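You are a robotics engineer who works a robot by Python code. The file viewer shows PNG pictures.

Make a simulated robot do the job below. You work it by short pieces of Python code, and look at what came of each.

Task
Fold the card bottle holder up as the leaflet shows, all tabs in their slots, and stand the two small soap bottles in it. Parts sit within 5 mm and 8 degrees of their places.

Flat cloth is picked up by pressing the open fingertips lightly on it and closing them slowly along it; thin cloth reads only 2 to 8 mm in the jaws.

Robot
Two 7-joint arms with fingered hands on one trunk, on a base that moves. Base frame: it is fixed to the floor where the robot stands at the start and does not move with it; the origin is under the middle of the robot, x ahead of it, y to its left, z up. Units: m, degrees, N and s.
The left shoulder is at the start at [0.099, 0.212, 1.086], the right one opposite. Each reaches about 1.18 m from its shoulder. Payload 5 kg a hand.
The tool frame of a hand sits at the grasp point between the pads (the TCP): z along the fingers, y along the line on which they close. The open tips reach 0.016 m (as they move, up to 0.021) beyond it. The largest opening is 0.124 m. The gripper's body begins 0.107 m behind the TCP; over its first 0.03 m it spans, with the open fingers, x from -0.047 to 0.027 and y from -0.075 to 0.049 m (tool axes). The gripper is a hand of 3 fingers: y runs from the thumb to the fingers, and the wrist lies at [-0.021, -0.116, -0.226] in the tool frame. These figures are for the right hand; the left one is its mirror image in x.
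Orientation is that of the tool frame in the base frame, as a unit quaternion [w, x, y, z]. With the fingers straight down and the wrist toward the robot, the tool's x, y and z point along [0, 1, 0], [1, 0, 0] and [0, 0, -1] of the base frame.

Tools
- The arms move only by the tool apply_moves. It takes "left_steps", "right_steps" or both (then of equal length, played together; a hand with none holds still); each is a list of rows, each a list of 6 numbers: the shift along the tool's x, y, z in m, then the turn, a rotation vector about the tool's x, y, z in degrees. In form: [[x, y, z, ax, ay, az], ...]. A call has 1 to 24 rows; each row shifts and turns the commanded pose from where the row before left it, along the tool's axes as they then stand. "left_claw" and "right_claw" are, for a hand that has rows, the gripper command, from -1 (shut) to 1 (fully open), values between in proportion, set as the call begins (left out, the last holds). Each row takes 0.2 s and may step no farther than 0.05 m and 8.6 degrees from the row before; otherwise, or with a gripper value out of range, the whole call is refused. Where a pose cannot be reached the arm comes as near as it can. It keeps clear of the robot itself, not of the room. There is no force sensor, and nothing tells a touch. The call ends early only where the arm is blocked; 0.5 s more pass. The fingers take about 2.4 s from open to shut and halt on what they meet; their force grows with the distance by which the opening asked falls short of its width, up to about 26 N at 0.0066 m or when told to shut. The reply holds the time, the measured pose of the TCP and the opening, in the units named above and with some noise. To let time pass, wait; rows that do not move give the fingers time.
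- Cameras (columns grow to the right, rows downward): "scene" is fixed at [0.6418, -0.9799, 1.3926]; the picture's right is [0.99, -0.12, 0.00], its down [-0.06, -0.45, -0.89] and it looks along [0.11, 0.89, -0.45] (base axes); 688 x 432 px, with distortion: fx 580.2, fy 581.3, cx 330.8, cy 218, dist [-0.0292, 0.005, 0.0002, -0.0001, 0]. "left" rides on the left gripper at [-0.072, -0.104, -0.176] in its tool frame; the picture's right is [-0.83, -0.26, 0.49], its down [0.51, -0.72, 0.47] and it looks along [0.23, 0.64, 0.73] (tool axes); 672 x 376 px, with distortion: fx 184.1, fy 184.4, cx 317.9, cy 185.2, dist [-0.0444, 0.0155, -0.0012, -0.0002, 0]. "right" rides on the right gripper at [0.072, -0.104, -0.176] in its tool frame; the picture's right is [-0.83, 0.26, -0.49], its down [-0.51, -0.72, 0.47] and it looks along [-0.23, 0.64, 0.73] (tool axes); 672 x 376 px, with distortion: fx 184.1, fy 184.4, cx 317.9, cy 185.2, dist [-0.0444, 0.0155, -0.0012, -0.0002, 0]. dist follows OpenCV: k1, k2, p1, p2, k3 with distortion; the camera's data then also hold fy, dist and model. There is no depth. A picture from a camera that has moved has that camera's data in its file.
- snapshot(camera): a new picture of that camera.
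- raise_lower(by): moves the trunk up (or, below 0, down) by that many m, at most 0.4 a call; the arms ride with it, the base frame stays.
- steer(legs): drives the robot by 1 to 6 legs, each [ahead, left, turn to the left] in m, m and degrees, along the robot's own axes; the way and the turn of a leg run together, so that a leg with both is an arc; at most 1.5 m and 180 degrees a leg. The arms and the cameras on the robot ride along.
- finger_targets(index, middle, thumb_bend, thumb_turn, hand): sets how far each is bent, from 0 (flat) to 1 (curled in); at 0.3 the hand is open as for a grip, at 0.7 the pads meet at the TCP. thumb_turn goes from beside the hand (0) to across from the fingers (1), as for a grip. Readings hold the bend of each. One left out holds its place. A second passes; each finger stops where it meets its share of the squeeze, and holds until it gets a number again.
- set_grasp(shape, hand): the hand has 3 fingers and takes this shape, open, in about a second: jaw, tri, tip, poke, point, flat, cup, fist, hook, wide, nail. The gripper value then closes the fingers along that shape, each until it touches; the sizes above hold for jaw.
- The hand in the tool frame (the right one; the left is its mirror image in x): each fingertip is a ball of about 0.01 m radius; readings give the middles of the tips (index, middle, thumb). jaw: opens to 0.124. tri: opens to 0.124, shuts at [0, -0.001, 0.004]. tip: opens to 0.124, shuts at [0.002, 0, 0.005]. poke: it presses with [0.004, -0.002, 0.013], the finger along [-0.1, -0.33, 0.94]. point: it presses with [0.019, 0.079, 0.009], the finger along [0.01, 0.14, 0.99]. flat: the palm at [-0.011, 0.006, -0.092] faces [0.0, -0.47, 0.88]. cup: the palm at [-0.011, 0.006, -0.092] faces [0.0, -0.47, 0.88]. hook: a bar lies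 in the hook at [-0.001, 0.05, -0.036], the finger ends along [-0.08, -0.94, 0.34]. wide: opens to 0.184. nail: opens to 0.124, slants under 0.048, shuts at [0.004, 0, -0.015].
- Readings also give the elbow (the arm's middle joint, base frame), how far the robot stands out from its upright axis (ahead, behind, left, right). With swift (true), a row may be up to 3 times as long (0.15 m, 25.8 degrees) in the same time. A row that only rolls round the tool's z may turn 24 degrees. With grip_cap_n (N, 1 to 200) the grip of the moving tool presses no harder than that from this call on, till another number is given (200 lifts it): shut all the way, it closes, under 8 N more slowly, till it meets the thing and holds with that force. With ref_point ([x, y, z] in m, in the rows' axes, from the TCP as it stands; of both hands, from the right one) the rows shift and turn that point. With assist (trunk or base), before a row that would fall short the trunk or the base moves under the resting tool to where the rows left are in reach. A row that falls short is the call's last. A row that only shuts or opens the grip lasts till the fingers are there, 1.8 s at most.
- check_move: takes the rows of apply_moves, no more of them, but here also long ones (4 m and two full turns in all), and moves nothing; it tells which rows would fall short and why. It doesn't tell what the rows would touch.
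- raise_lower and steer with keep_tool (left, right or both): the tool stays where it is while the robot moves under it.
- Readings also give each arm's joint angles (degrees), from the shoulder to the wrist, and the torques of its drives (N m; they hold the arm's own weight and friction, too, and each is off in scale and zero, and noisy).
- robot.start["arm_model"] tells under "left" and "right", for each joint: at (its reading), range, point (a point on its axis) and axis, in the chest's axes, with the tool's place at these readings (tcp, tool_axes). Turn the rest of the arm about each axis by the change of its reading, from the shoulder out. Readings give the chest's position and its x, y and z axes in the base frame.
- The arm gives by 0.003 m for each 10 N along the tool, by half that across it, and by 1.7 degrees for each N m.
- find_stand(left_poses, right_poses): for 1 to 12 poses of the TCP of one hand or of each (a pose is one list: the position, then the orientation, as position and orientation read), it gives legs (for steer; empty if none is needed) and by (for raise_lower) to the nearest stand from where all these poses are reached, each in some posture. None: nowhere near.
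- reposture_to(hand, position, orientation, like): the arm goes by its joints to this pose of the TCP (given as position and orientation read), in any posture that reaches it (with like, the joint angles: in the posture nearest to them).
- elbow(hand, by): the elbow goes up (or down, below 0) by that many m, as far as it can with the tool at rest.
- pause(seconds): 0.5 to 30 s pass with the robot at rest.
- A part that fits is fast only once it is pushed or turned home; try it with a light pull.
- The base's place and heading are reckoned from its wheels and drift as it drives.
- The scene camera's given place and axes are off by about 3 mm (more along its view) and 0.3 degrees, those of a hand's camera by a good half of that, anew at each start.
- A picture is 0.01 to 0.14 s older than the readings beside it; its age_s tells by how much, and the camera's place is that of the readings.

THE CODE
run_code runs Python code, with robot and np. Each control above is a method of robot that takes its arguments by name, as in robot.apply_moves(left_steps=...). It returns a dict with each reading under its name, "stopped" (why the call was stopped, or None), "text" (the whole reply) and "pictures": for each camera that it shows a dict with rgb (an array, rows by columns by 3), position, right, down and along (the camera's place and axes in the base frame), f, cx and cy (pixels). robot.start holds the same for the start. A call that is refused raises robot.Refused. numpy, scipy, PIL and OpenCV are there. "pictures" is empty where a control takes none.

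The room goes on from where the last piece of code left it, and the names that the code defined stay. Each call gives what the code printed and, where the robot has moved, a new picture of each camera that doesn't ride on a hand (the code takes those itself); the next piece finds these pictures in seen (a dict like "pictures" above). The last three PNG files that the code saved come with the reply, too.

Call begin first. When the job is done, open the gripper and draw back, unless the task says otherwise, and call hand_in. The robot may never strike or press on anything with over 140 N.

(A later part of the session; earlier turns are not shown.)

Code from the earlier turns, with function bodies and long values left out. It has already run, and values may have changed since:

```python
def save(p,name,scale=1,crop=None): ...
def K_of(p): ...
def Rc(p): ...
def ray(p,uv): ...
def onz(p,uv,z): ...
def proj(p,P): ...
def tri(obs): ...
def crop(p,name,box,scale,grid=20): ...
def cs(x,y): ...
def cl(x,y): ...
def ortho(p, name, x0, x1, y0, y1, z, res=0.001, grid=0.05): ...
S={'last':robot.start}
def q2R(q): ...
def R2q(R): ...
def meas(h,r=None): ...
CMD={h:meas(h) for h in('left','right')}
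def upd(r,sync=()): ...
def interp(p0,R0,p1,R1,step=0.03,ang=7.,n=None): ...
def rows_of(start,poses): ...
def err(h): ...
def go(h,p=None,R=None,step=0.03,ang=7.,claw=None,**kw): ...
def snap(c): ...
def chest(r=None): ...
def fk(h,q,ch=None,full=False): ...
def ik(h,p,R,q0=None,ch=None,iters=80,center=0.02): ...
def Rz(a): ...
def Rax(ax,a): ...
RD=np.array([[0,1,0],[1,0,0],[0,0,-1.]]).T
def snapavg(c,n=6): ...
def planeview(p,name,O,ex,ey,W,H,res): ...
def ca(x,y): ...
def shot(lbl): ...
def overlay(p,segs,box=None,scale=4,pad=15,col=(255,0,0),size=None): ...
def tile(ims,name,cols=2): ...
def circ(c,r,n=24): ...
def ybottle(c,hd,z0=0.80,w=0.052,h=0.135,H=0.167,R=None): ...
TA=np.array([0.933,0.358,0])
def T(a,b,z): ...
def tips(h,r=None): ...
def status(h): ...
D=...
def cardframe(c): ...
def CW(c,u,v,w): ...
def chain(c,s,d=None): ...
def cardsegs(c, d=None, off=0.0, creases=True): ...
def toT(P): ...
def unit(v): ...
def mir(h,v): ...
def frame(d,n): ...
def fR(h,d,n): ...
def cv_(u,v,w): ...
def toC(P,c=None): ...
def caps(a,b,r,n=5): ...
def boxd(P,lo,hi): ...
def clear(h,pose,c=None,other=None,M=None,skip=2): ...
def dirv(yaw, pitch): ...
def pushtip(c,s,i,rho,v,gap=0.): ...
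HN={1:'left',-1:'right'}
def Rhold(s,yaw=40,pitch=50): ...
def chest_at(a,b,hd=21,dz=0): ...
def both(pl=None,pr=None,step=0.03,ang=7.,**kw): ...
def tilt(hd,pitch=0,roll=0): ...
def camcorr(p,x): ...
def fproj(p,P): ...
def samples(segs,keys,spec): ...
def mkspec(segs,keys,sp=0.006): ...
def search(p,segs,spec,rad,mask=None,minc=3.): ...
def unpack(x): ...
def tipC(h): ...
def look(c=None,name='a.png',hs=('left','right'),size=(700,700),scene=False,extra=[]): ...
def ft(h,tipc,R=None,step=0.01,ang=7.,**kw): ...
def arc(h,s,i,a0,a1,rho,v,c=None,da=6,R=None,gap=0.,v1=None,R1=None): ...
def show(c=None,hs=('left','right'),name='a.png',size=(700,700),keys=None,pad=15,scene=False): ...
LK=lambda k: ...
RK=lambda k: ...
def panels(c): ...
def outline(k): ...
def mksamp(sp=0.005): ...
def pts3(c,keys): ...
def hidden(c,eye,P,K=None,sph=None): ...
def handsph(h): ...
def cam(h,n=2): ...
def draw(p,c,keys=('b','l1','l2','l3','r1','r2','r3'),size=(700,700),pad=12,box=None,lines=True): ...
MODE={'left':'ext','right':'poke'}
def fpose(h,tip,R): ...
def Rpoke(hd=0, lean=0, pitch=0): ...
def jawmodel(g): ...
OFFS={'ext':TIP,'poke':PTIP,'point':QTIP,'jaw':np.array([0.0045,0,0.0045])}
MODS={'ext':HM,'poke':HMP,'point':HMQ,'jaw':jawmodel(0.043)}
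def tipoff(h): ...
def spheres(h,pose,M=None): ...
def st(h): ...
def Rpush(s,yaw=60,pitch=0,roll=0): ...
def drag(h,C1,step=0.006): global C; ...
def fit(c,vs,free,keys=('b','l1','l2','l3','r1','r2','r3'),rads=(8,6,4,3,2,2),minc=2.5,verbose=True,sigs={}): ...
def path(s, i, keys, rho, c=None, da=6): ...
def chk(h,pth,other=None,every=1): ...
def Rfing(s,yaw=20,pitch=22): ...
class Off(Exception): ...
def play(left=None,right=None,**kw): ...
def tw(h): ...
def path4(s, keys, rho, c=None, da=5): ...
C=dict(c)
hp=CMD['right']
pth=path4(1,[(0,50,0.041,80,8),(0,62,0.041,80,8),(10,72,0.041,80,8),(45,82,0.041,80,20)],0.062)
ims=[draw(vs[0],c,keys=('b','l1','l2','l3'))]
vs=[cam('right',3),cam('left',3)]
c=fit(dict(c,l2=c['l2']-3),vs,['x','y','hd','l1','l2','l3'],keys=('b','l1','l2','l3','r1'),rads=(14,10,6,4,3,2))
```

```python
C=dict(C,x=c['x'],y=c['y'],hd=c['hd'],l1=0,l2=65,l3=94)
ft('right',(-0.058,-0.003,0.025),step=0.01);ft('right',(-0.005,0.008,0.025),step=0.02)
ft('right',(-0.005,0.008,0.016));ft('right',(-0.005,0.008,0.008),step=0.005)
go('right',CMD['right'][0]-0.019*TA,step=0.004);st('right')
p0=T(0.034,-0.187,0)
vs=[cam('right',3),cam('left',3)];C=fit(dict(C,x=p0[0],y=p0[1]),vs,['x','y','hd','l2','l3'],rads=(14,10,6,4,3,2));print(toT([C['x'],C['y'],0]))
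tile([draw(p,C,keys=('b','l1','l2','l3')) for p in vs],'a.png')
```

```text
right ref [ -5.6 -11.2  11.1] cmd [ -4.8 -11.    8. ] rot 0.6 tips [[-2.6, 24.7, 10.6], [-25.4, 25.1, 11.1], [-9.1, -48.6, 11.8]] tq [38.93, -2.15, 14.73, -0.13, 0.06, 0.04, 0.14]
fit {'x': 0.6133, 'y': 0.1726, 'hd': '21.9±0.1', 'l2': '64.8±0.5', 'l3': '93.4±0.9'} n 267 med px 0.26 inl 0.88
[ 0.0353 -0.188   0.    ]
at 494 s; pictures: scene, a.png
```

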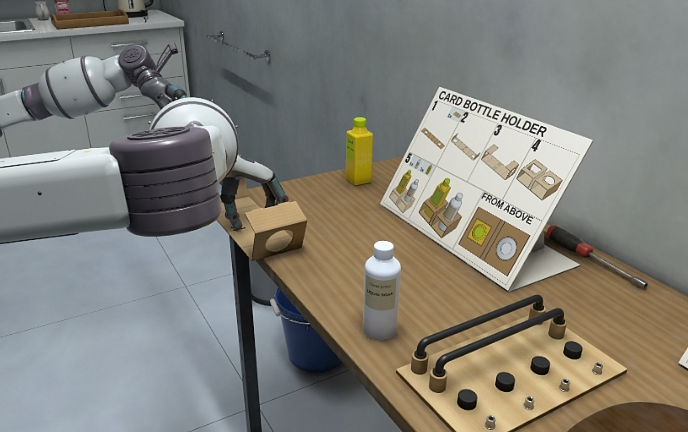

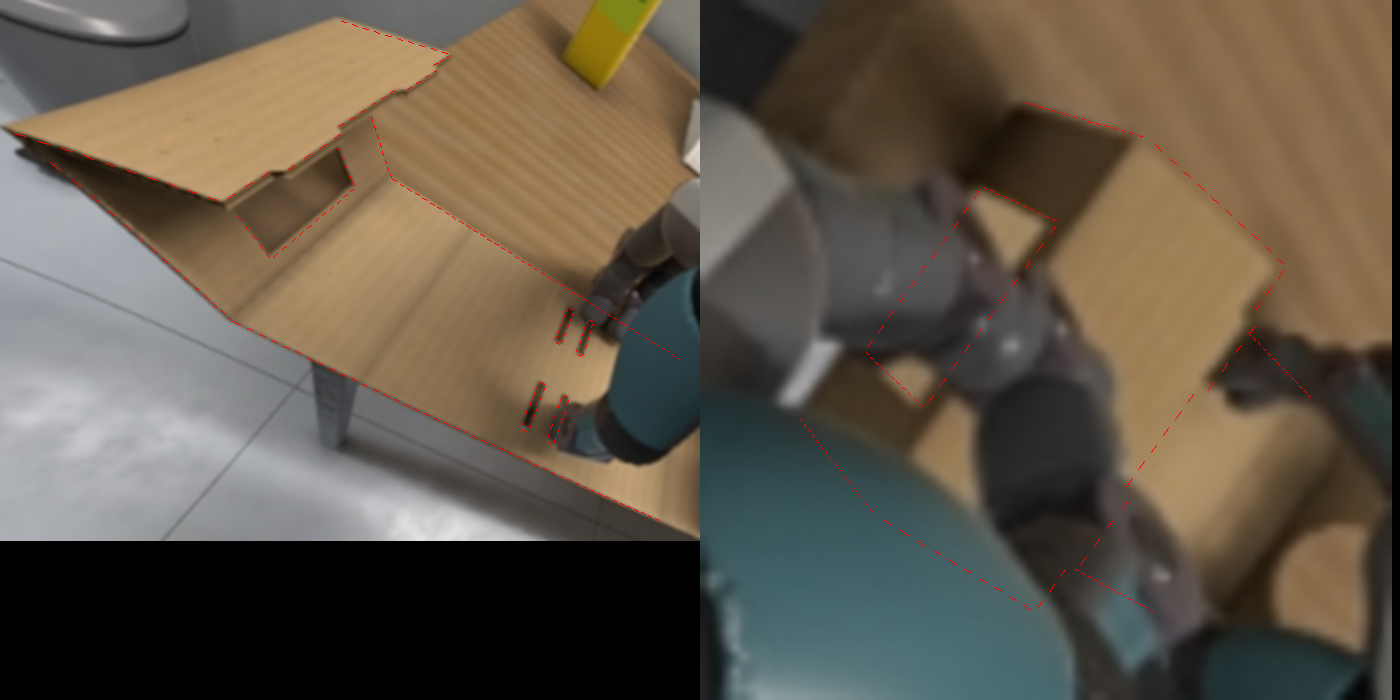

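```python
go('right',CMD['right'][0]+np.array([0,0,-0.003]));hp=CMD['right']
pth=path(1,0,[(-20,-0.047,40,0),(48,-0.045,42,0)],0.040,da=6)
chk('left',pth,hp,3);print(clear('right',hp,dict(C,l1=50),skip=7))
ft('left',(0.22,-0.12,0.08),Rpush(1,50,5),step=0.03)
ft('left',(0.16,-0.09,-0.027),pth[0][1][1],step=0.025)
go('left',*pth[0][1],step=0.012);st('left')
play(left=[x[1] for x in pth[1:]]);st('left');st('right')
vs=[cam('right',3),cam('left',3)];c=fit(dict(C,l1=45),vs,['x','y','hd','l1','l2','l3'],rads=(12,8,6,4,3,2))
tile([draw(p,c,keys=('b','l1','l2','l3')) for p in vs],'a.png')
```

```text
{'l1': -20, 'l2': 65, 'l3': 93, 'r3': 88, 'r2': 67} {'table': 14.6, 'tiptable': 4.9, 'white': 537.0, 'card': -5.6, 'hand': 113.9}
{'l1': -3, 'l2': 65, 'l3': 93, 'r3': 88, 'r2': 67} {'table': 14.1, 'tiptable': 4.5, 'white': 542.6, 'card': -0.8, 'hand': 117.0}
{'l1': 14, 'l2': 65, 'l3': 93, 'r3': 88, 'r2': 67} {'table': 13.5, 'tiptable': 4.0, 'white': 545.1, 'card': 4.3, 'hand': 117.5}
{'l1': 31, 'l2': 65, 'l3': 93, 'r3': 88, 'r2': 67} {'table': 15.6, 'tiptable': 8.0, 'white': 544.1, 'card': 9.1, 'hand': 115.5}
{'l1': 48, 'l2': 65, 'l3': 93, 'r3': 88, 'r2': 67} {'table': 22.0, 'tiptable': 16.7, 'white': 539.5, 'card': 13.1, 'hand': 110.3}
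{'table': 5.2, 'tiptable': -3.6, 'white': 366.0, 'card': 2.4}
left ref [121.7 -48.3 -27.4] cmd [121.1 -47.  -25.9] rot 0.4 tips [[122.9, -46.0, -28.0]] tq [18.86, 15.29, 12.42, 11.97, -0.47, 0.9, -0.07]
left ref [124.2 -47.6  18.1] cmd [124.4 -45.   21. ] rot 0.6 tips [[125.4, -45.3, 17.5]] tq [21.78, 16.27, 14.47, 10.75, -0.5, 0.94, -0.24]
right ref [-5.1  2.8 12.4] cmd [-5.5  3.4  5. ] rot 0.5 tips [[-1.5, 38.3, 11.2], [-25.1, 39.0, 12.4], [-9.1, -34.0, 14.1]] tq [36.33, -0.24, 12.51, -1.24, 0.11, 0.32, 0.14]
fit {'x': 0.614, 'y': 0.1737, 'hd': '21.6±0.1', 'l1': '41.6±0.5', 'l2': '64.5±0.6', 'l3': '94.5±0.6'} n 424 med px 0.28 inl 0.83
at 504 s; pictures: scene, a.png
```

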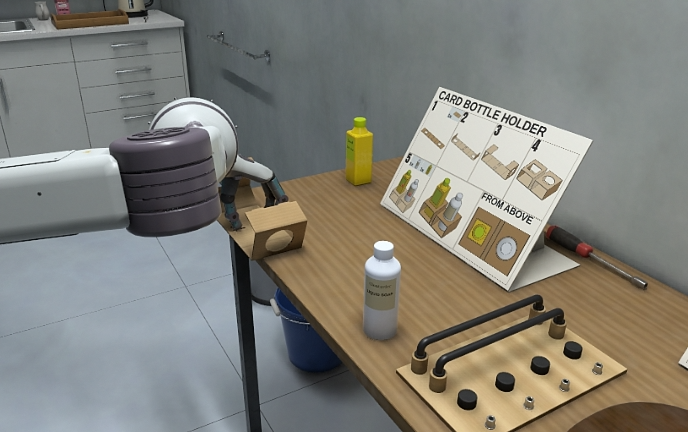

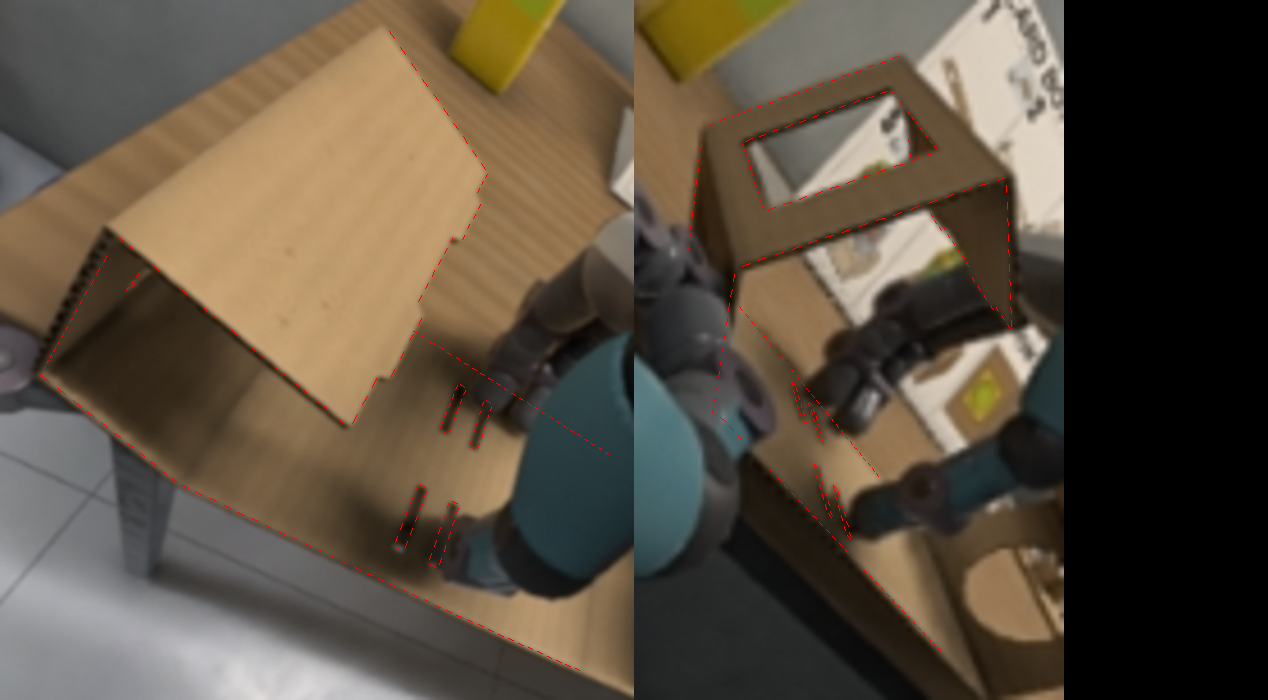

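```python
C=dict(c)
pth=path(1,0,[(48,-0.045,42,0),(5,-0.047,40,0)],0.040,da=7)
play(left=[x[1] for x in pth[1:]])
ft('right',(-0.005,0.003,0.025),step=0.01);ft('right',(-0.058,0.004,0.025),step=0.02)
ft('right',(-0.058,0.004,0.016));ft('right',(-0.058,0.004,0.005),step=0.005);st('right');hp=CMD['right']
vs=[cam('right',3),cam('left',3)];C=fit(dict(C,l1=20),vs,['x','y','hd','l1','l2','l3'],rads=(12,8,6,4,3,2))
pth=path(1,0,[(5,-0.047,40,0),(48,-0.045,42,0),(75,-0.03,55,12),(98,-0.015,62,20)],0.040,da=6)
chk('left',pth,hp,3);print(clear('right',hp,dict(C,l1=100),skip=7))
play(left=[x[1] for x in pth]);st('left');st('right')
vs=[cam('right',3),cam('left',3)];c=fit(dict(C,l1=94),vs,['x','y','hd','l1','l2','l3'],rads=(12,8,6,4,3,2))
tile([draw(p,c,keys=('b','l1','l2','l3')) for p in vs],'a.png')
```

```text
right ref [-58.8   3.5  12.1] cmd [-58.   4.   5.] rot 0.6 tips [[-55.0, 39.1, 10.9], [-78.6, 39.8, 12.1], [-63.0, -33.2, 13.7]] tq [34.57, -1.0, 12.87, -0.74, 0.42, 0.4, -0.02]
fit {'x': 0.6143, 'y': 0.1741, 'hd': '21.6±0.1', 'l1': '17.5±0.3', 'l2': '65.5±0.6', 'l3': '94.1±0.8'} n 510 med px 0.31 inl 0.85
{'l1': 5, 'l2': 66, 'l3': 94, 'r3': 88, 'r2': 67} {'table': 12.6, 'tiptable': 2.9, 'white': 545.3, 'card': 1.7, 'hand': 169.9}
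{'l1': 21, 'l2': 66, 'l3': 94, 'r3': 88, 'r2': 67} {'table': 12.1, 'tiptable': 3.1, 'white': 546.2, 'card': 6.4, 'hand': 169.7}
{'l1': 37, 'l2': 66, 'l3': 94, 'r3': 88, 'r2': 67} {'table': 16.1, 'tiptable': 9.8, 'white': 543.8, 'card': 10.6, 'hand': 166.9}
{'l1': 53, 'l2': 66, 'l3': 94, 'r3': 88, 'r2': 67} {'table': 21.3, 'tiptable': 17.7, 'white': 538.0, 'card': 14.1, 'hand': 155.5}
{'l1': 70, 'l2': 66, 'l3': 94, 'r3': 88, 'r2': 67} {'table': 26.6, 'tiptable': 25.0, 'white': 529.0, 'card': 16.9, 'hand': 137.5}
{'l1': 86, 'l2': 66, 'l3': 94, 'r3': 88, 'r2': 67} {'table': 33.0, 'tiptable': 31.1, 'white': 517.4, 'card': 18.7, 'hand': 116.5}
{'table': 5.2, 'tiptable': -3.6, 'white': 315.2, 'card': 2.4}
left ref [ 96.3 -15.8  39.7] cmd [ 95.3 -15.   41.4] rot 0.2 tips [[96.1, -14.7, 38.0]] tq [28.84, -0.71, 16.14, 4.32, -0.21, 1.67, -0.25]
right ref [-57.1   5.   11.6] cmd [-58.3   3.5   5. ] rot 0.5 tips [[-54.7, 41.2, 11.2], [-77.0, 41.3, 11.5], [-60.8, -31.8, 12.2]] tq [35.66, -3.28, 12.13, -1.1, 0.41, 0.29, -0.08]
fit {'x': 0.6144, 'y': 0.1762, 'hd': '20.3±0.1', 'l1': '93.2±0.4', 'l2': '64.1±0.6', 'l3': '94.3±0.5'} n 433 med px 0.25 inl 0.85
at 514 s; pictures: scene, a.png
```

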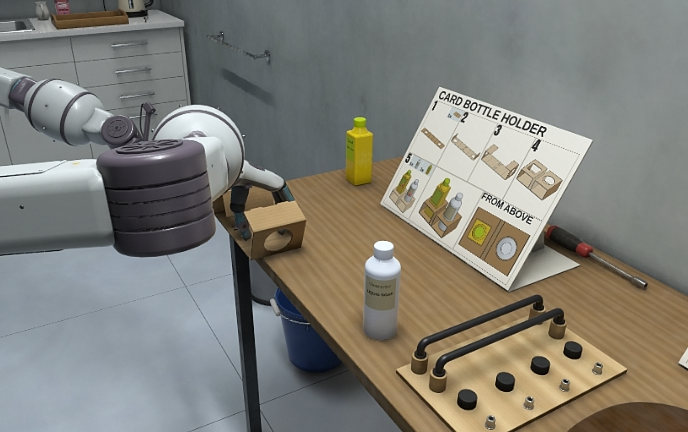

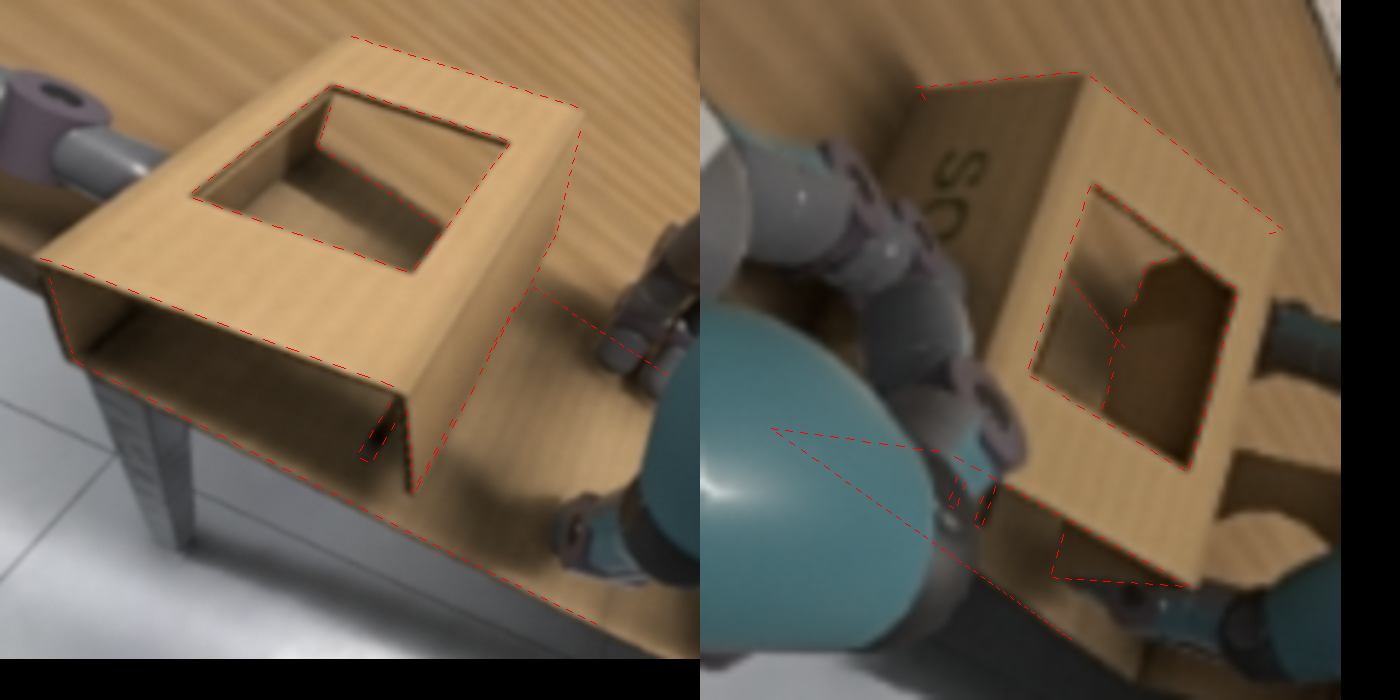

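```python
C=dict(c)
pth=path(1,0,[(98,-0.015,62,20),(70,-0.035,55,12,0.002),(48,-0.048,45,5,0.003)],0.040,da=7)
play(left=[x[1] for x in pth[1:]])
ft('left',(0.17,-0.10,0.04),step=0.02)
ft('left',(0.25,-0.06,0.16),Rpush(1,60,25),step=0.03)
upd(robot.set_grasp(shape='jaw',hand='left'));go('left',claw=-0.09);r=upd(robot.pause(seconds=1));print(r['left_fingertips'])
MODE['left']='mid';FT=np.array(r['left_fingertips']);OFFS['mid']=mir('left',FT[1]);MODS['mid']=jawmodel(0.038)
vs=[cam('right',3),cam('left',3)];C=fit(dict(C,l1=60),vs,['x','y','hd','l1','l2','l3'],rads=(12,8,6,4,3,2))
def Rclose(s,lean,yaw=0): return Rz(C['hd']-s*yaw)@Rax([1,0,0],-s*lean)@Rz(-s*90)@RD
def toptip(c,s,rho,v,gap=0.):
    p,e,n,L=chain(c,s)[1];q=p+rho*e-(D['th']/2+0.0105+gap)*n;return CW(c,s*q[0],v,q[1]-D['th']/2)
def tabpos(c,s):
    p,e,n,L=chain(c,s)[2];q=p+(L+D['tab'])*e;return np.array([q[0],q[1]-D['th']/2])*1000
Rc_=Rclose(1,24)
for a,b in((60,60),(72,74),(84,82),(90,84),(94,86)):
    c=dict(C,l1=a,l2=b);pp=fpose('left',toptip(c,1,0.058,0.042),Rc_)
    print(a,b,tabpos(c,1).round(1),(toC(spheres('left',pp)[0][:3])*1000).round().tolist(),clear('left',pp,c,CMD['right'],skip=3),ik('left',*pp)[0].round())
tile([draw(p,C,keys=('b','l1','l2','l3')) for p in vs],'a.png')
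```

```text
[[-0.009, 0.0378, 0.0048], [0.0165, 0.0381, 0.0043], [-0.0005, -0.0391, 0.0045]]
fit {'x': 0.6143, 'y': 0.1754, 'hd': '20.7±0.1', 'l1': '58.5±0.6', 'l2': '65.7±0.7', 'l3': '93.8±0.8'} n 414 med px 0.21 inl 0.85
60 60 [28.9 84.5] [[96.0, 16.0, 102.0], [166.0, 25.0, 72.0], [96.0, 42.0, 101.0]] {'table': 69.5, 'tiptable': 64.1, 'white': 497.2, 'card': 2.9, 'hand': 101.6} [ 92.  36. -32.  77. 108. -87. -60.]
72 74 [10.5 47.4] [[63.0, 16.0, 93.0], [133.0, 25.0, 63.0], [63.0, 41.0, 92.0]] {'table': 60.3, 'tiptable': 54.9, 'white': 464.1, 'card': 5.4, 'hand': 72.8} [ 92.  34. -33.  79. 107. -85. -58.]
84 82 [ 6.2 17.7] [[40.0, 16.0, 78.0], [110.0, 25.0, 48.0], [40.0, 41.0, 77.0]] {'table': 45.9, 'tiptable': 40.5, 'white': 440.9, 'card': 6.2, 'hand': 47.5} [ 91.  33. -34.  79. 106. -83. -58.]
90 84 [6.2 6.2] [[31.0, 16.0, 71.0], [101.0, 25.0, 41.0], [31.0, 41.0, 70.0]] {'table': 38.5, 'tiptable': 33.1, 'white': 432.2, 'card': 3.7, 'hand': 37.7} [ 91.  33. -35.  79. 106. -82. -58.]
94 86 [ 7.8 -2.3] [[26.0, 16.0, 65.0], [96.0, 25.0, 35.0], [26.0, 42.0, 64.0]] {'table': 32.4, 'tiptable': 27.0, 'white': 426.8, 'card': 1.2, 'hand': 31.8} [ 90.  32. -35.  79. 105. -82. -58.]
at 523 s; pictures: scene, a.png
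```

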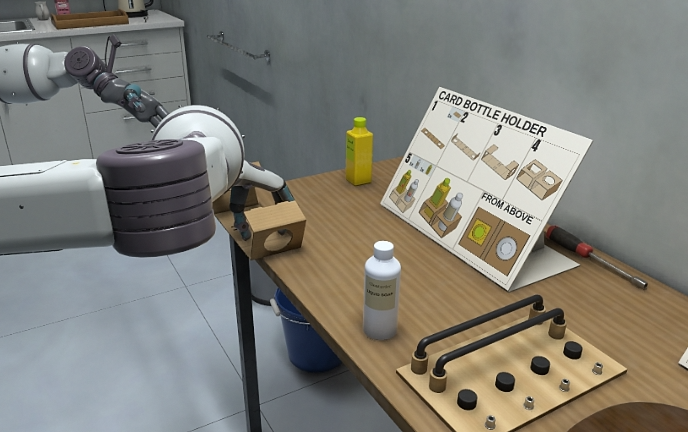

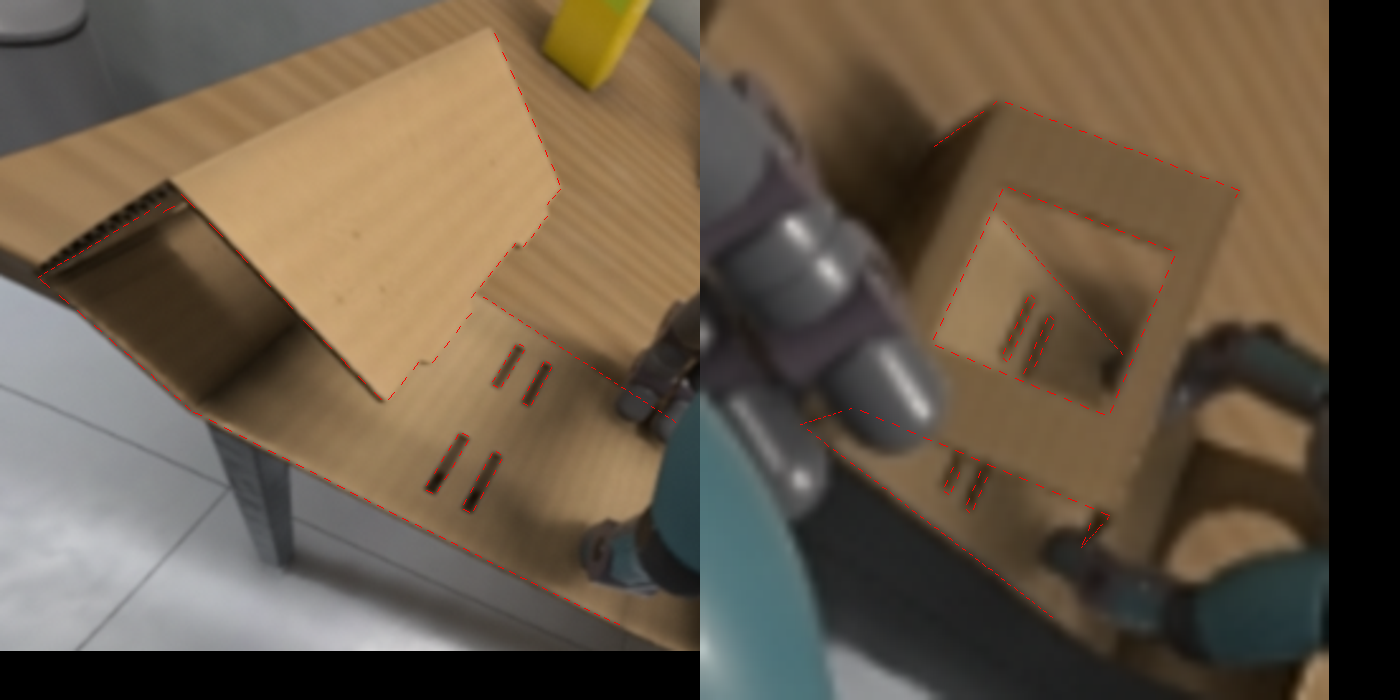

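```python
go('left',*fpose('left',CW(C,0.22,0.0,0.19),Rax(cv_(0,0,1),0)@CMD['left'][1]),step=0.03)
go('left',*fpose('left',CW(C,0.17,0.04,0.16),Rc_),step=0.02,ang=7)
go('left',*fpose('left',toptip(dict(C,l1=58,l2=66),1,0.055,0.042,0.015),Rc_),step=0.015);st('left');print(S['last']['left_joint angles'])
def closepath(s,keys,rho,v,R,da=4):
    k='l' if s>0 else 'r';out=[]
    for A,B_ in zip(keys,keys[1:]):
        A=np.array(A,float);B_=np.array(B_,float);n=max(1,int(np.ceil(np.abs(B_-A).sum()/da)))
        for j in range(1,n+1):
            a,b=A+(B_-A)*j/n;out.append(fpose(HN[s],toptip(dict(C,**{k+'1':a,k+'2':b}),s,rho,v),R))
    return out
play(left=closepath(1,[(54,62),(58,66),(72,74)],0.057,0.042,Rc_));print((toC(tips('left'))*1000).round(1))
vs=[cam('right',3),cam('left',3)];c=fit(dict(C,l1=72,l2=74),vs,['x','y','hd','l1','l2','l3'],rads=(12,8,6,4,3,2));print(tabpos(c,1))
ims=[draw(p,c,keys=('b','l1','l2','l3')) for p in vs]
if abs(c['l1']+c['l2']-146)<8:
    play(left=closepath(1,[(72,74),(84,81)],0.057,0.042,Rc_));print((toC(tips('left'))*1000).round(1))
    vs=[cam('right',3),cam('left',3)];c=fit(dict(C,l1=84,l2=81),vs,['x','y','hd','l1','l2','l3'],rads=(12,8,6,4,3,2));print(tabpos(c,1))
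    ims+=[draw(p,c,keys=('b','l1','l2','l3')) for p in vs]
tile(ims,'a.png')
```

```text
left ref [107.6  40.9 104.2] cmd [108.6  42.  105.9] rot 0.4 tips [[107.7, 15.4, 103.5]] tq [42.24, 7.15, 12.13, 10.23, 0.83, 1.3, 0.38]
[90.6, 34.9, -27.7, 77.1, 106.2, -89.9, -59.7]
[[ 63.6  14.8  90.5]
 [ 63.5  40.3  91.2]
 [133.8  23.2  59.3]]
fit {'x': 0.6141, 'y': 0.1749, 'hd': '20.7±0.1', 'l1': '74.1±0.4', 'l2': '74.0±0.6', 'l3': '93.8±0.5'} n 344 med px 0.24 inl 0.88
[ 8.7385 44.5708]
[[ 41.4  15.2  77.4]
 [ 41.4  40.7  78.1]
 [111.7  23.7  46.2]]
fit {'x': 0.6141, 'y': 0.1772, 'hd': '20.2±0.1', 'l1': '87.7±0.5', 'l2': '81.5±0.7', 'l3': '98.0±0.8'} n 323 med px 0.54 inl 0.66
[ 8.9097 12.6946]
at 535 s; pictures: scene, a.png
```

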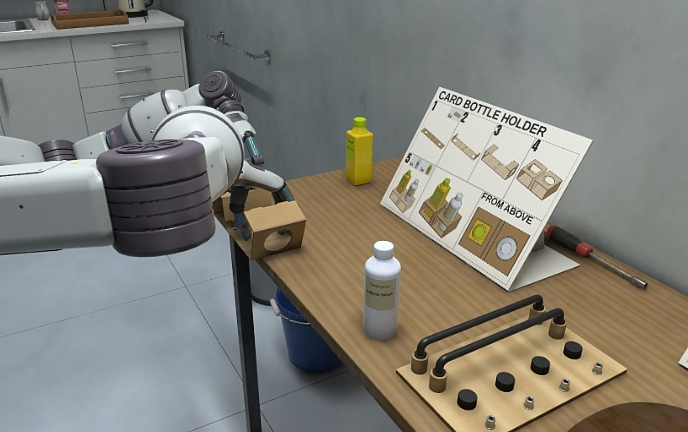

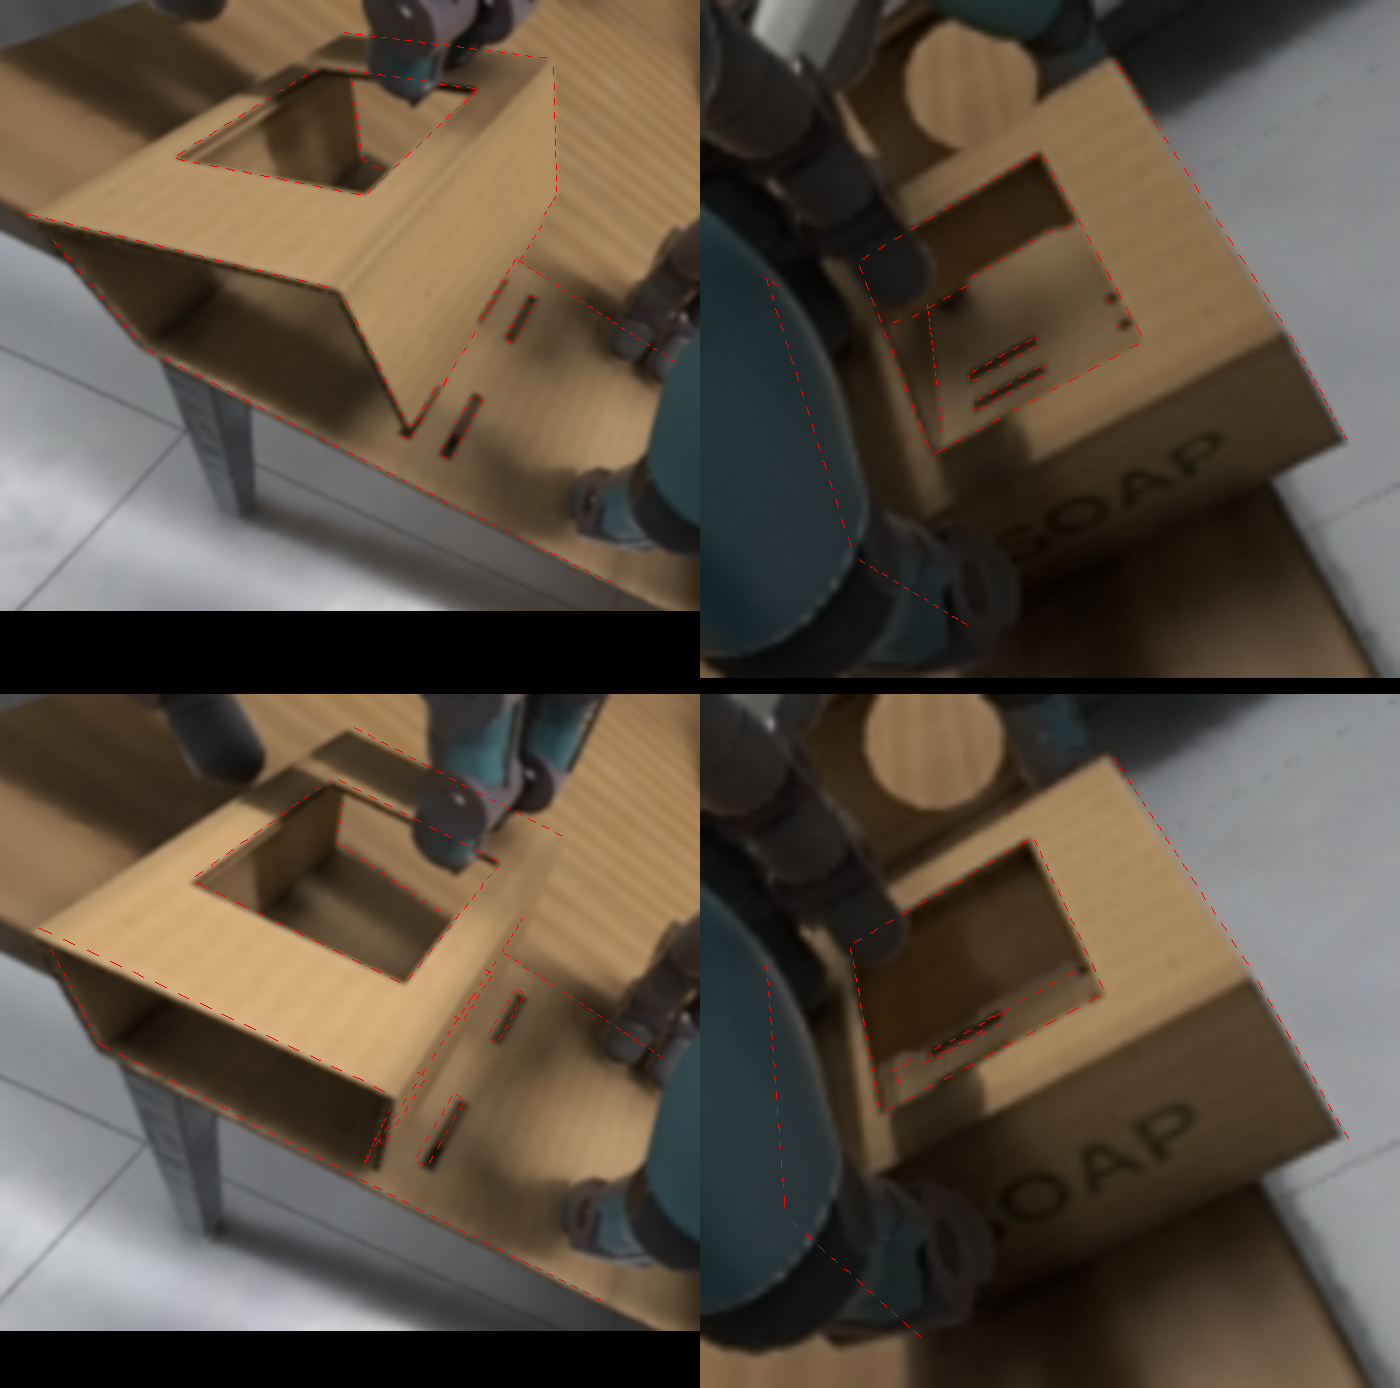

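```python
vs=[cam('right',6),cam('left',6)]
cs_=[]
for p in vs:
    c=fit(dict(C,l1=85,l2=82,l3=93.8),[p],['x','y','z','hd','l1','l2','l3'],rads=(5,4,3,2,2),sigs={'l3':1.0,'x':0.002,'y':0.002,'hd':0.5});print(tabpos(c,1));cs_.append(c)
def zoom(p,c,pt,half=28,size=690,lines=True):
    uv=fproj(p,CW(c,*pt)[None])[0];box=[int(uv[0]-half),int(uv[1]-half),int(uv[0]-half)+2*half,int(uv[1]-half)+2*half]
    return draw(p,c,box=box,size=(size,size),lines=lines)
tile([zoom(vs[0],cs_[0],(0.005,-0.04,0.01),lines=l_) for l_ in(0,1)]+[zoom(vs[1],cs_[1],(0.008,0.015,0.005),lines=l_) for l_ in(0,1)],'a.png')
```

```text
fit {'x': 0.6143, 'y': 0.1752, 'z': 0.8025, 'hd': '20.7±0.1', 'l1': '85.8±0.4', 'l2': '81.7±0.7', 'l3': '94.5±0.7'} n 225 med px 0.30 inl 0.79
[ 6.1729 15.3775]
fit {'x': 0.6156, 'y': 0.1768, 'z': 0.8029, 'hd': '20.6±0.2', 'l1': '85.8±1.3', 'l2': '82.9±1.2', 'l3': '93.8±0.9'} n 110 med px 0.19 inl 0.92
[ 6.2371 13.7922]
at 535 s; pictures: a.png
```

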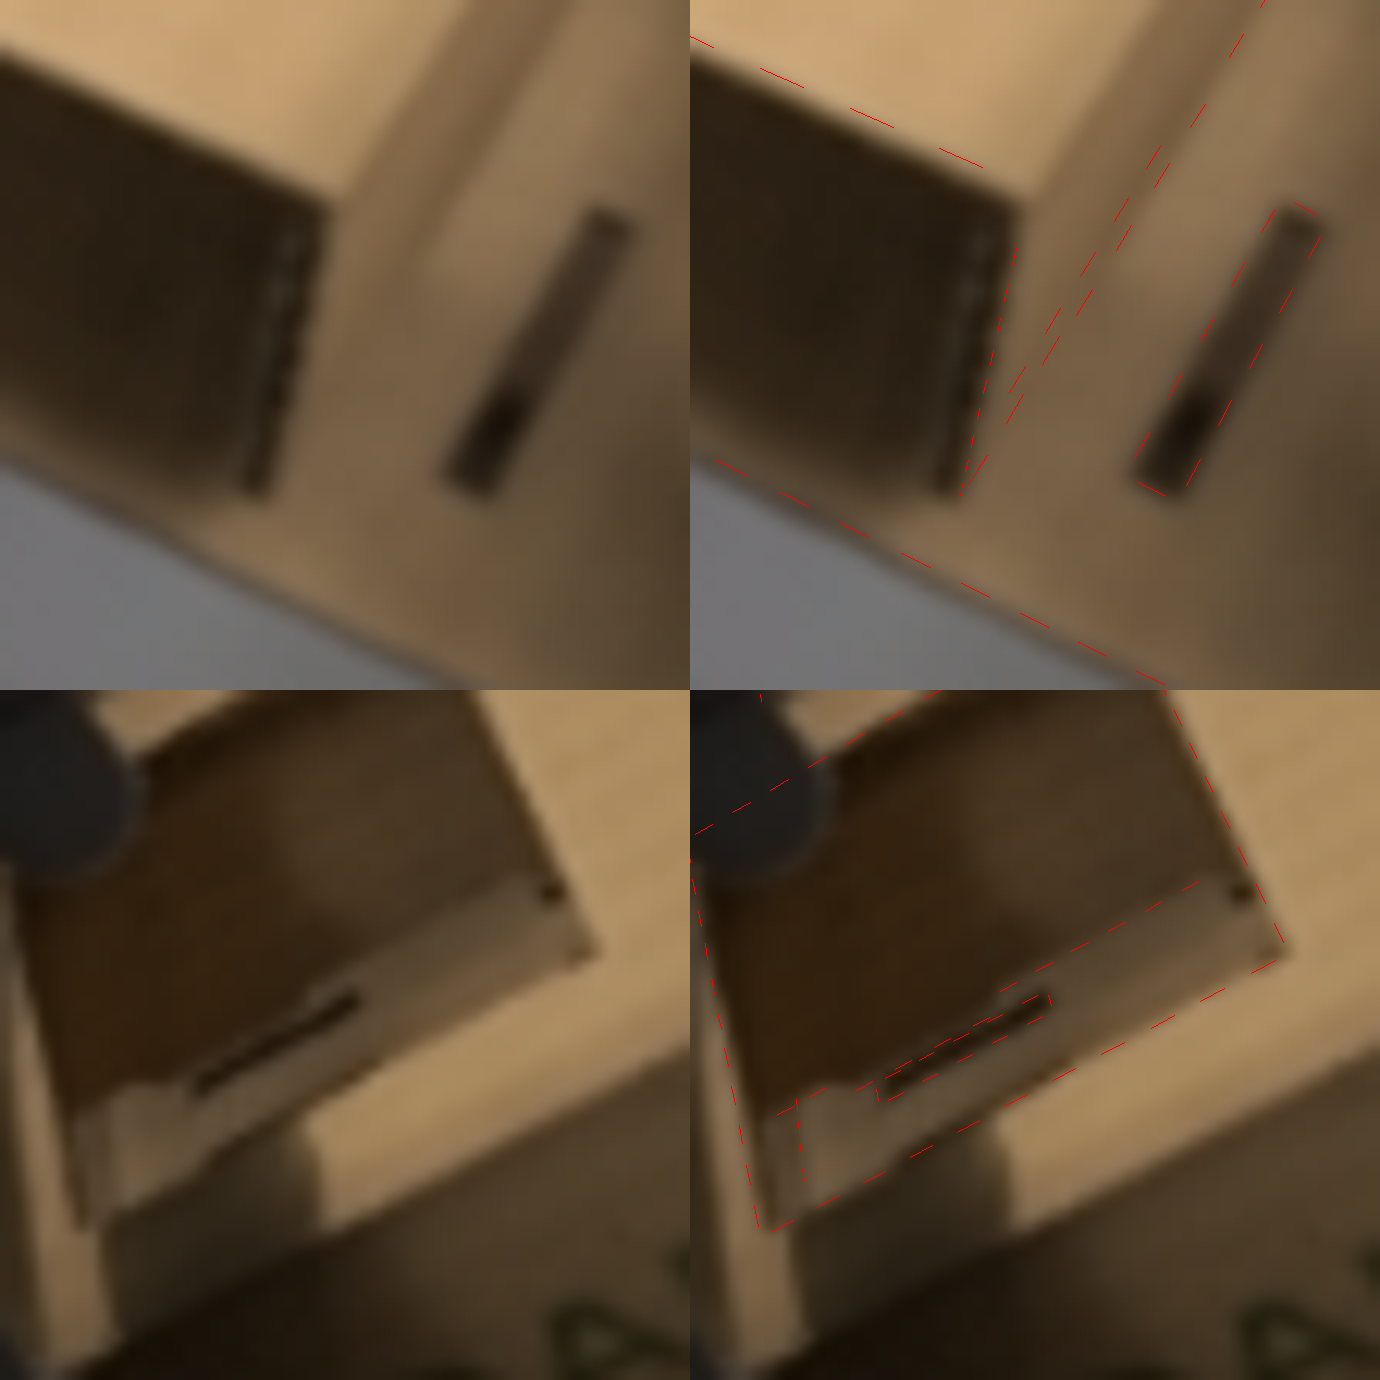

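```python
def measure(s,c0,n=5,hs=None,l3s=1.0,keys=('b','l1','l2','l3','r1','r2','r3')):
    k='l' if s>0 else 'r';vs=[cam(h,n) for h in(hs or (HN[-s],HN[s]))];cs_=[]
    for p in vs:
        c=fit(c0,[p],['x','y','z','hd',k+'1',k+'2',k+'3'],keys=keys,rads=(5,4,3,2,2),sigs={k+'3':l3s,'x':0.002,'y':0.002,'hd':0.5,k+'1':4,k+'2':4});print('   tab',tabpos(c,s).round(1));cs_.append(c)
    ims=[zoom(vs[0],cs_[0],(s*0.005,-0.04,0.01),lines=l_) for l_ in(0,1)]
    if len(vs)>1: ims+=[zoom(vs[1],cs_[1],(s*0.008,0.015,0.005),lines=l_) for l_ in(0,1)]
    tile(ims,'a.png');S['vs']=vs;return cs_
def steer_to(s,cur,a,b,rho=0.057,step=0.002):
    k='l' if s>0 else 'r';h=HN[s]
    d=toptip(dict(cur,**{k+'1':a,k+'2':b}),s,rho,0)-toptip(cur,s,rho,0);print('delta',(toC(CW(C,0,0,0)+d)*1000).round(1))
    go(h,CMD[h][0]+d,step=step);print((toC(tips(h))*1000).round(1).tolist(),S['last'][h+'_joint torques'])
C=dict(cs_[0],z=0.8027,l1=85.8,l2=82.2,l3=94.1)
print(tabpos(dict(C,l1=90,l2=85.5),1))
steer_to(1,C,90,85.5)
cs_=measure(1,dict(C,l1=90,l2=85.5))
```

```text
[7.8557 4.0281]
delta [-6.6  0.  -7. ]
[[36.4, 16.3, 71.5], [36.4, 41.8, 72.2], [106.7, 24.8, 40.3]] [41.89, 6.14, 11.89, 10.35, 0.87, 1.26, 0.4]
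fit {'x': 0.6138, 'y': 0.1756, 'z': 0.8017, 'hd': '20.5±0.1', 'l1': '88.8±0.4', 'l2': '85.1±0.7', 'l3': '94.7±0.7'} n 213 med px 0.22 inl 0.93
   tab [8.2 6.3]
fit {'x': 0.6149, 'y': 0.176, 'z': 0.803, 'hd': '20.6±0.2', 'l1': '88.9±1.6', 'l2': '87.2±1.6', 'l3': '94.2±0.9'} n 97 med px 0.24 inl 0.91
   tab [9.6 3.2]
at 536 s; pictures: scene, a.png
```

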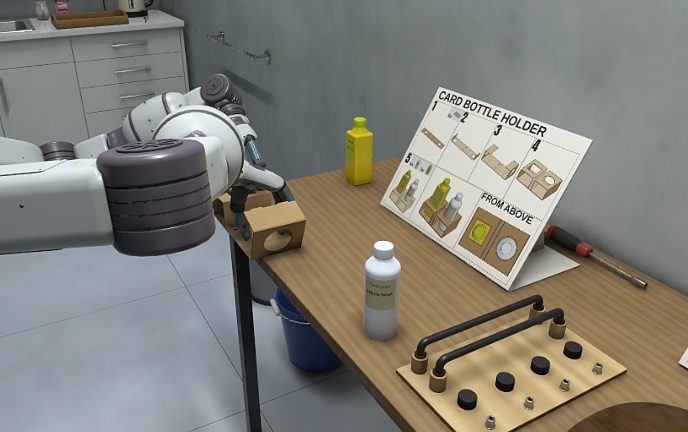

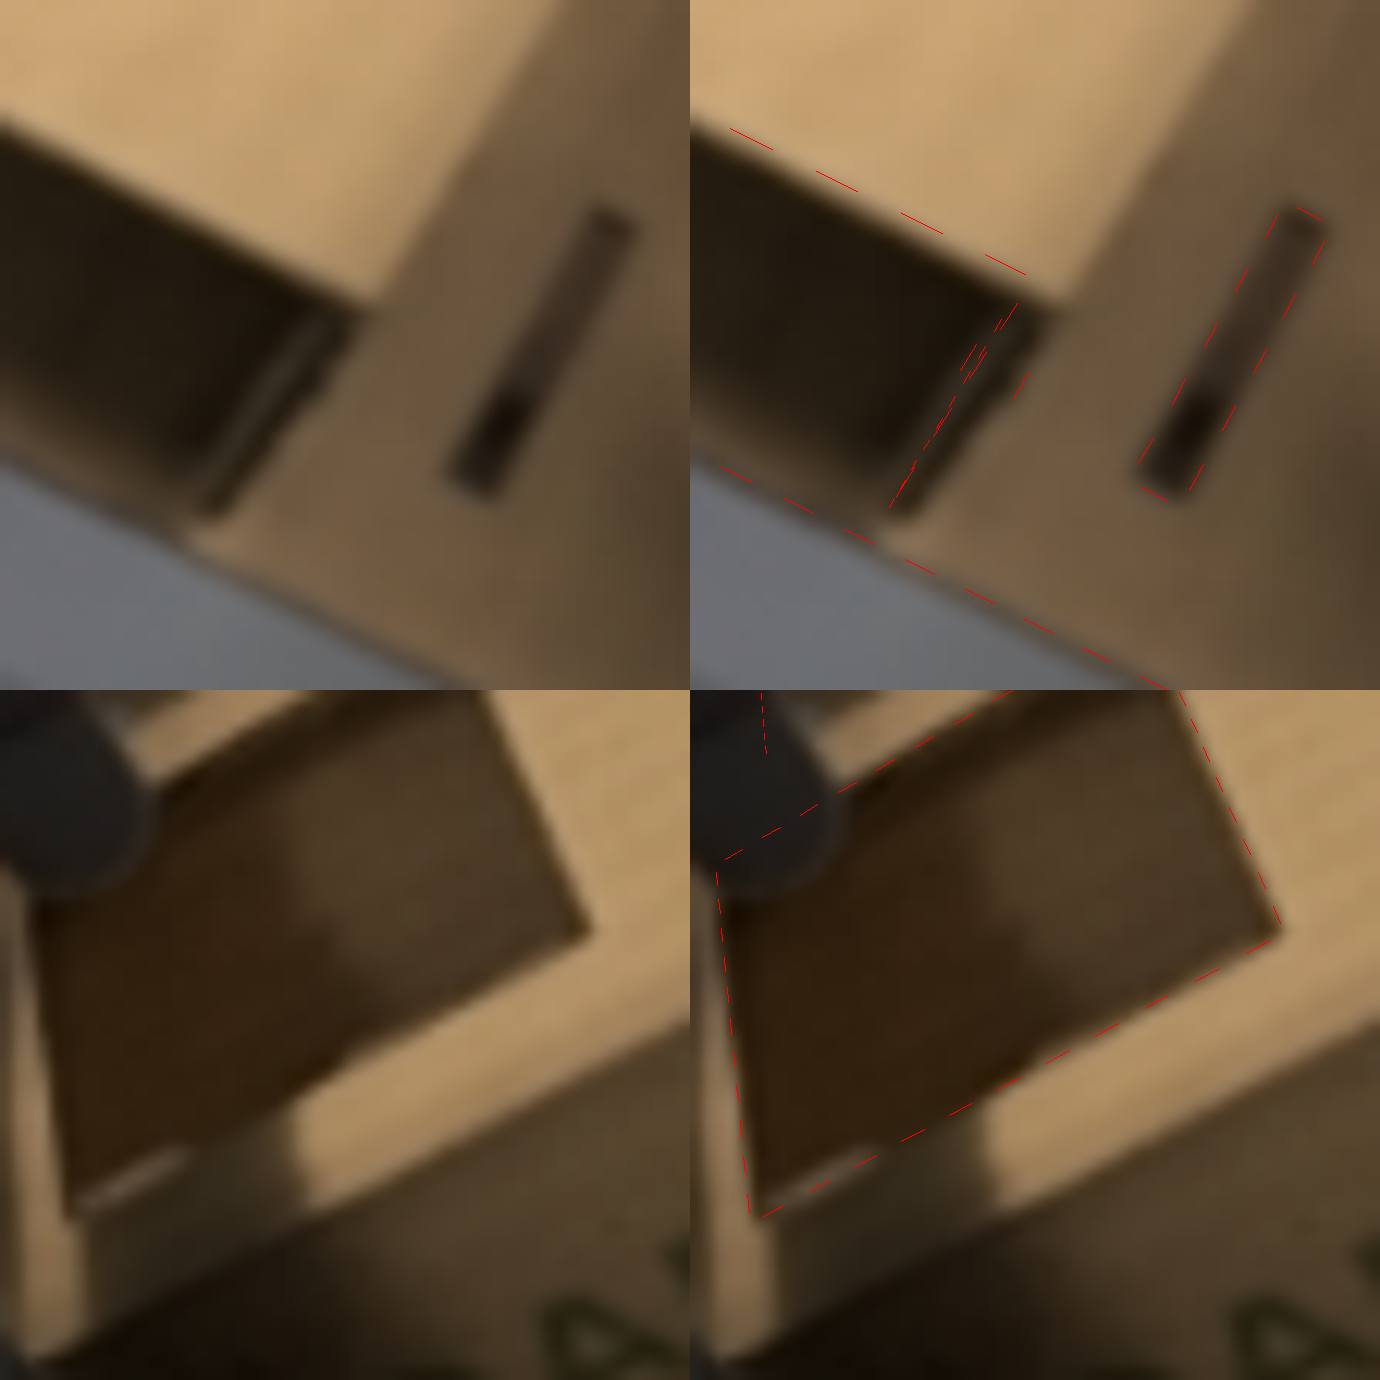

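```python
cur=dict(cs_[0],l1=89,l2=85.4,l3=94.5);print(tabpos(cur,1),tabpos(dict(cur,l1=92.3,l2=85.6),1))
steer_to(1,cur,92.5,85.6)
cs_=measure(1,dict(cur,l1=92.3,l2=85.6))
```

```text
[8.2666 5.5586] [8.1915 0.6863]
delta [-4.4 -0.  -3.7]
[[29.7, 13.7, 66.2], [29.7, 39.2, 66.9], [100.0, 22.1, 35.0]] [42.53, 6.11, 12.24, 10.33, 0.79, 1.31, 0.47]
fit {'x': 0.6157, 'y': 0.1754, 'z': 0.8029, 'hd': '20.6±0.1', 'l1': '91.6±0.4', 'l2': '86.4±0.7', 'l3': '94.8±0.7'} n 179 med px 0.20 inl 0.96
   tab [9.2 0.6]
fit {'x': 0.6142, 'y': 0.1756, 'z': 0.8021, 'hd': '20.5±0.2', 'l1': '93.0±1.6', 'l2': '86.7±1.6', 'l3': '94.5±1.0'} n 88 med px 0.18 inl 0.95
   tab [ 9.2 -1.8]
at 537 s; pictures: scene, a.png
```

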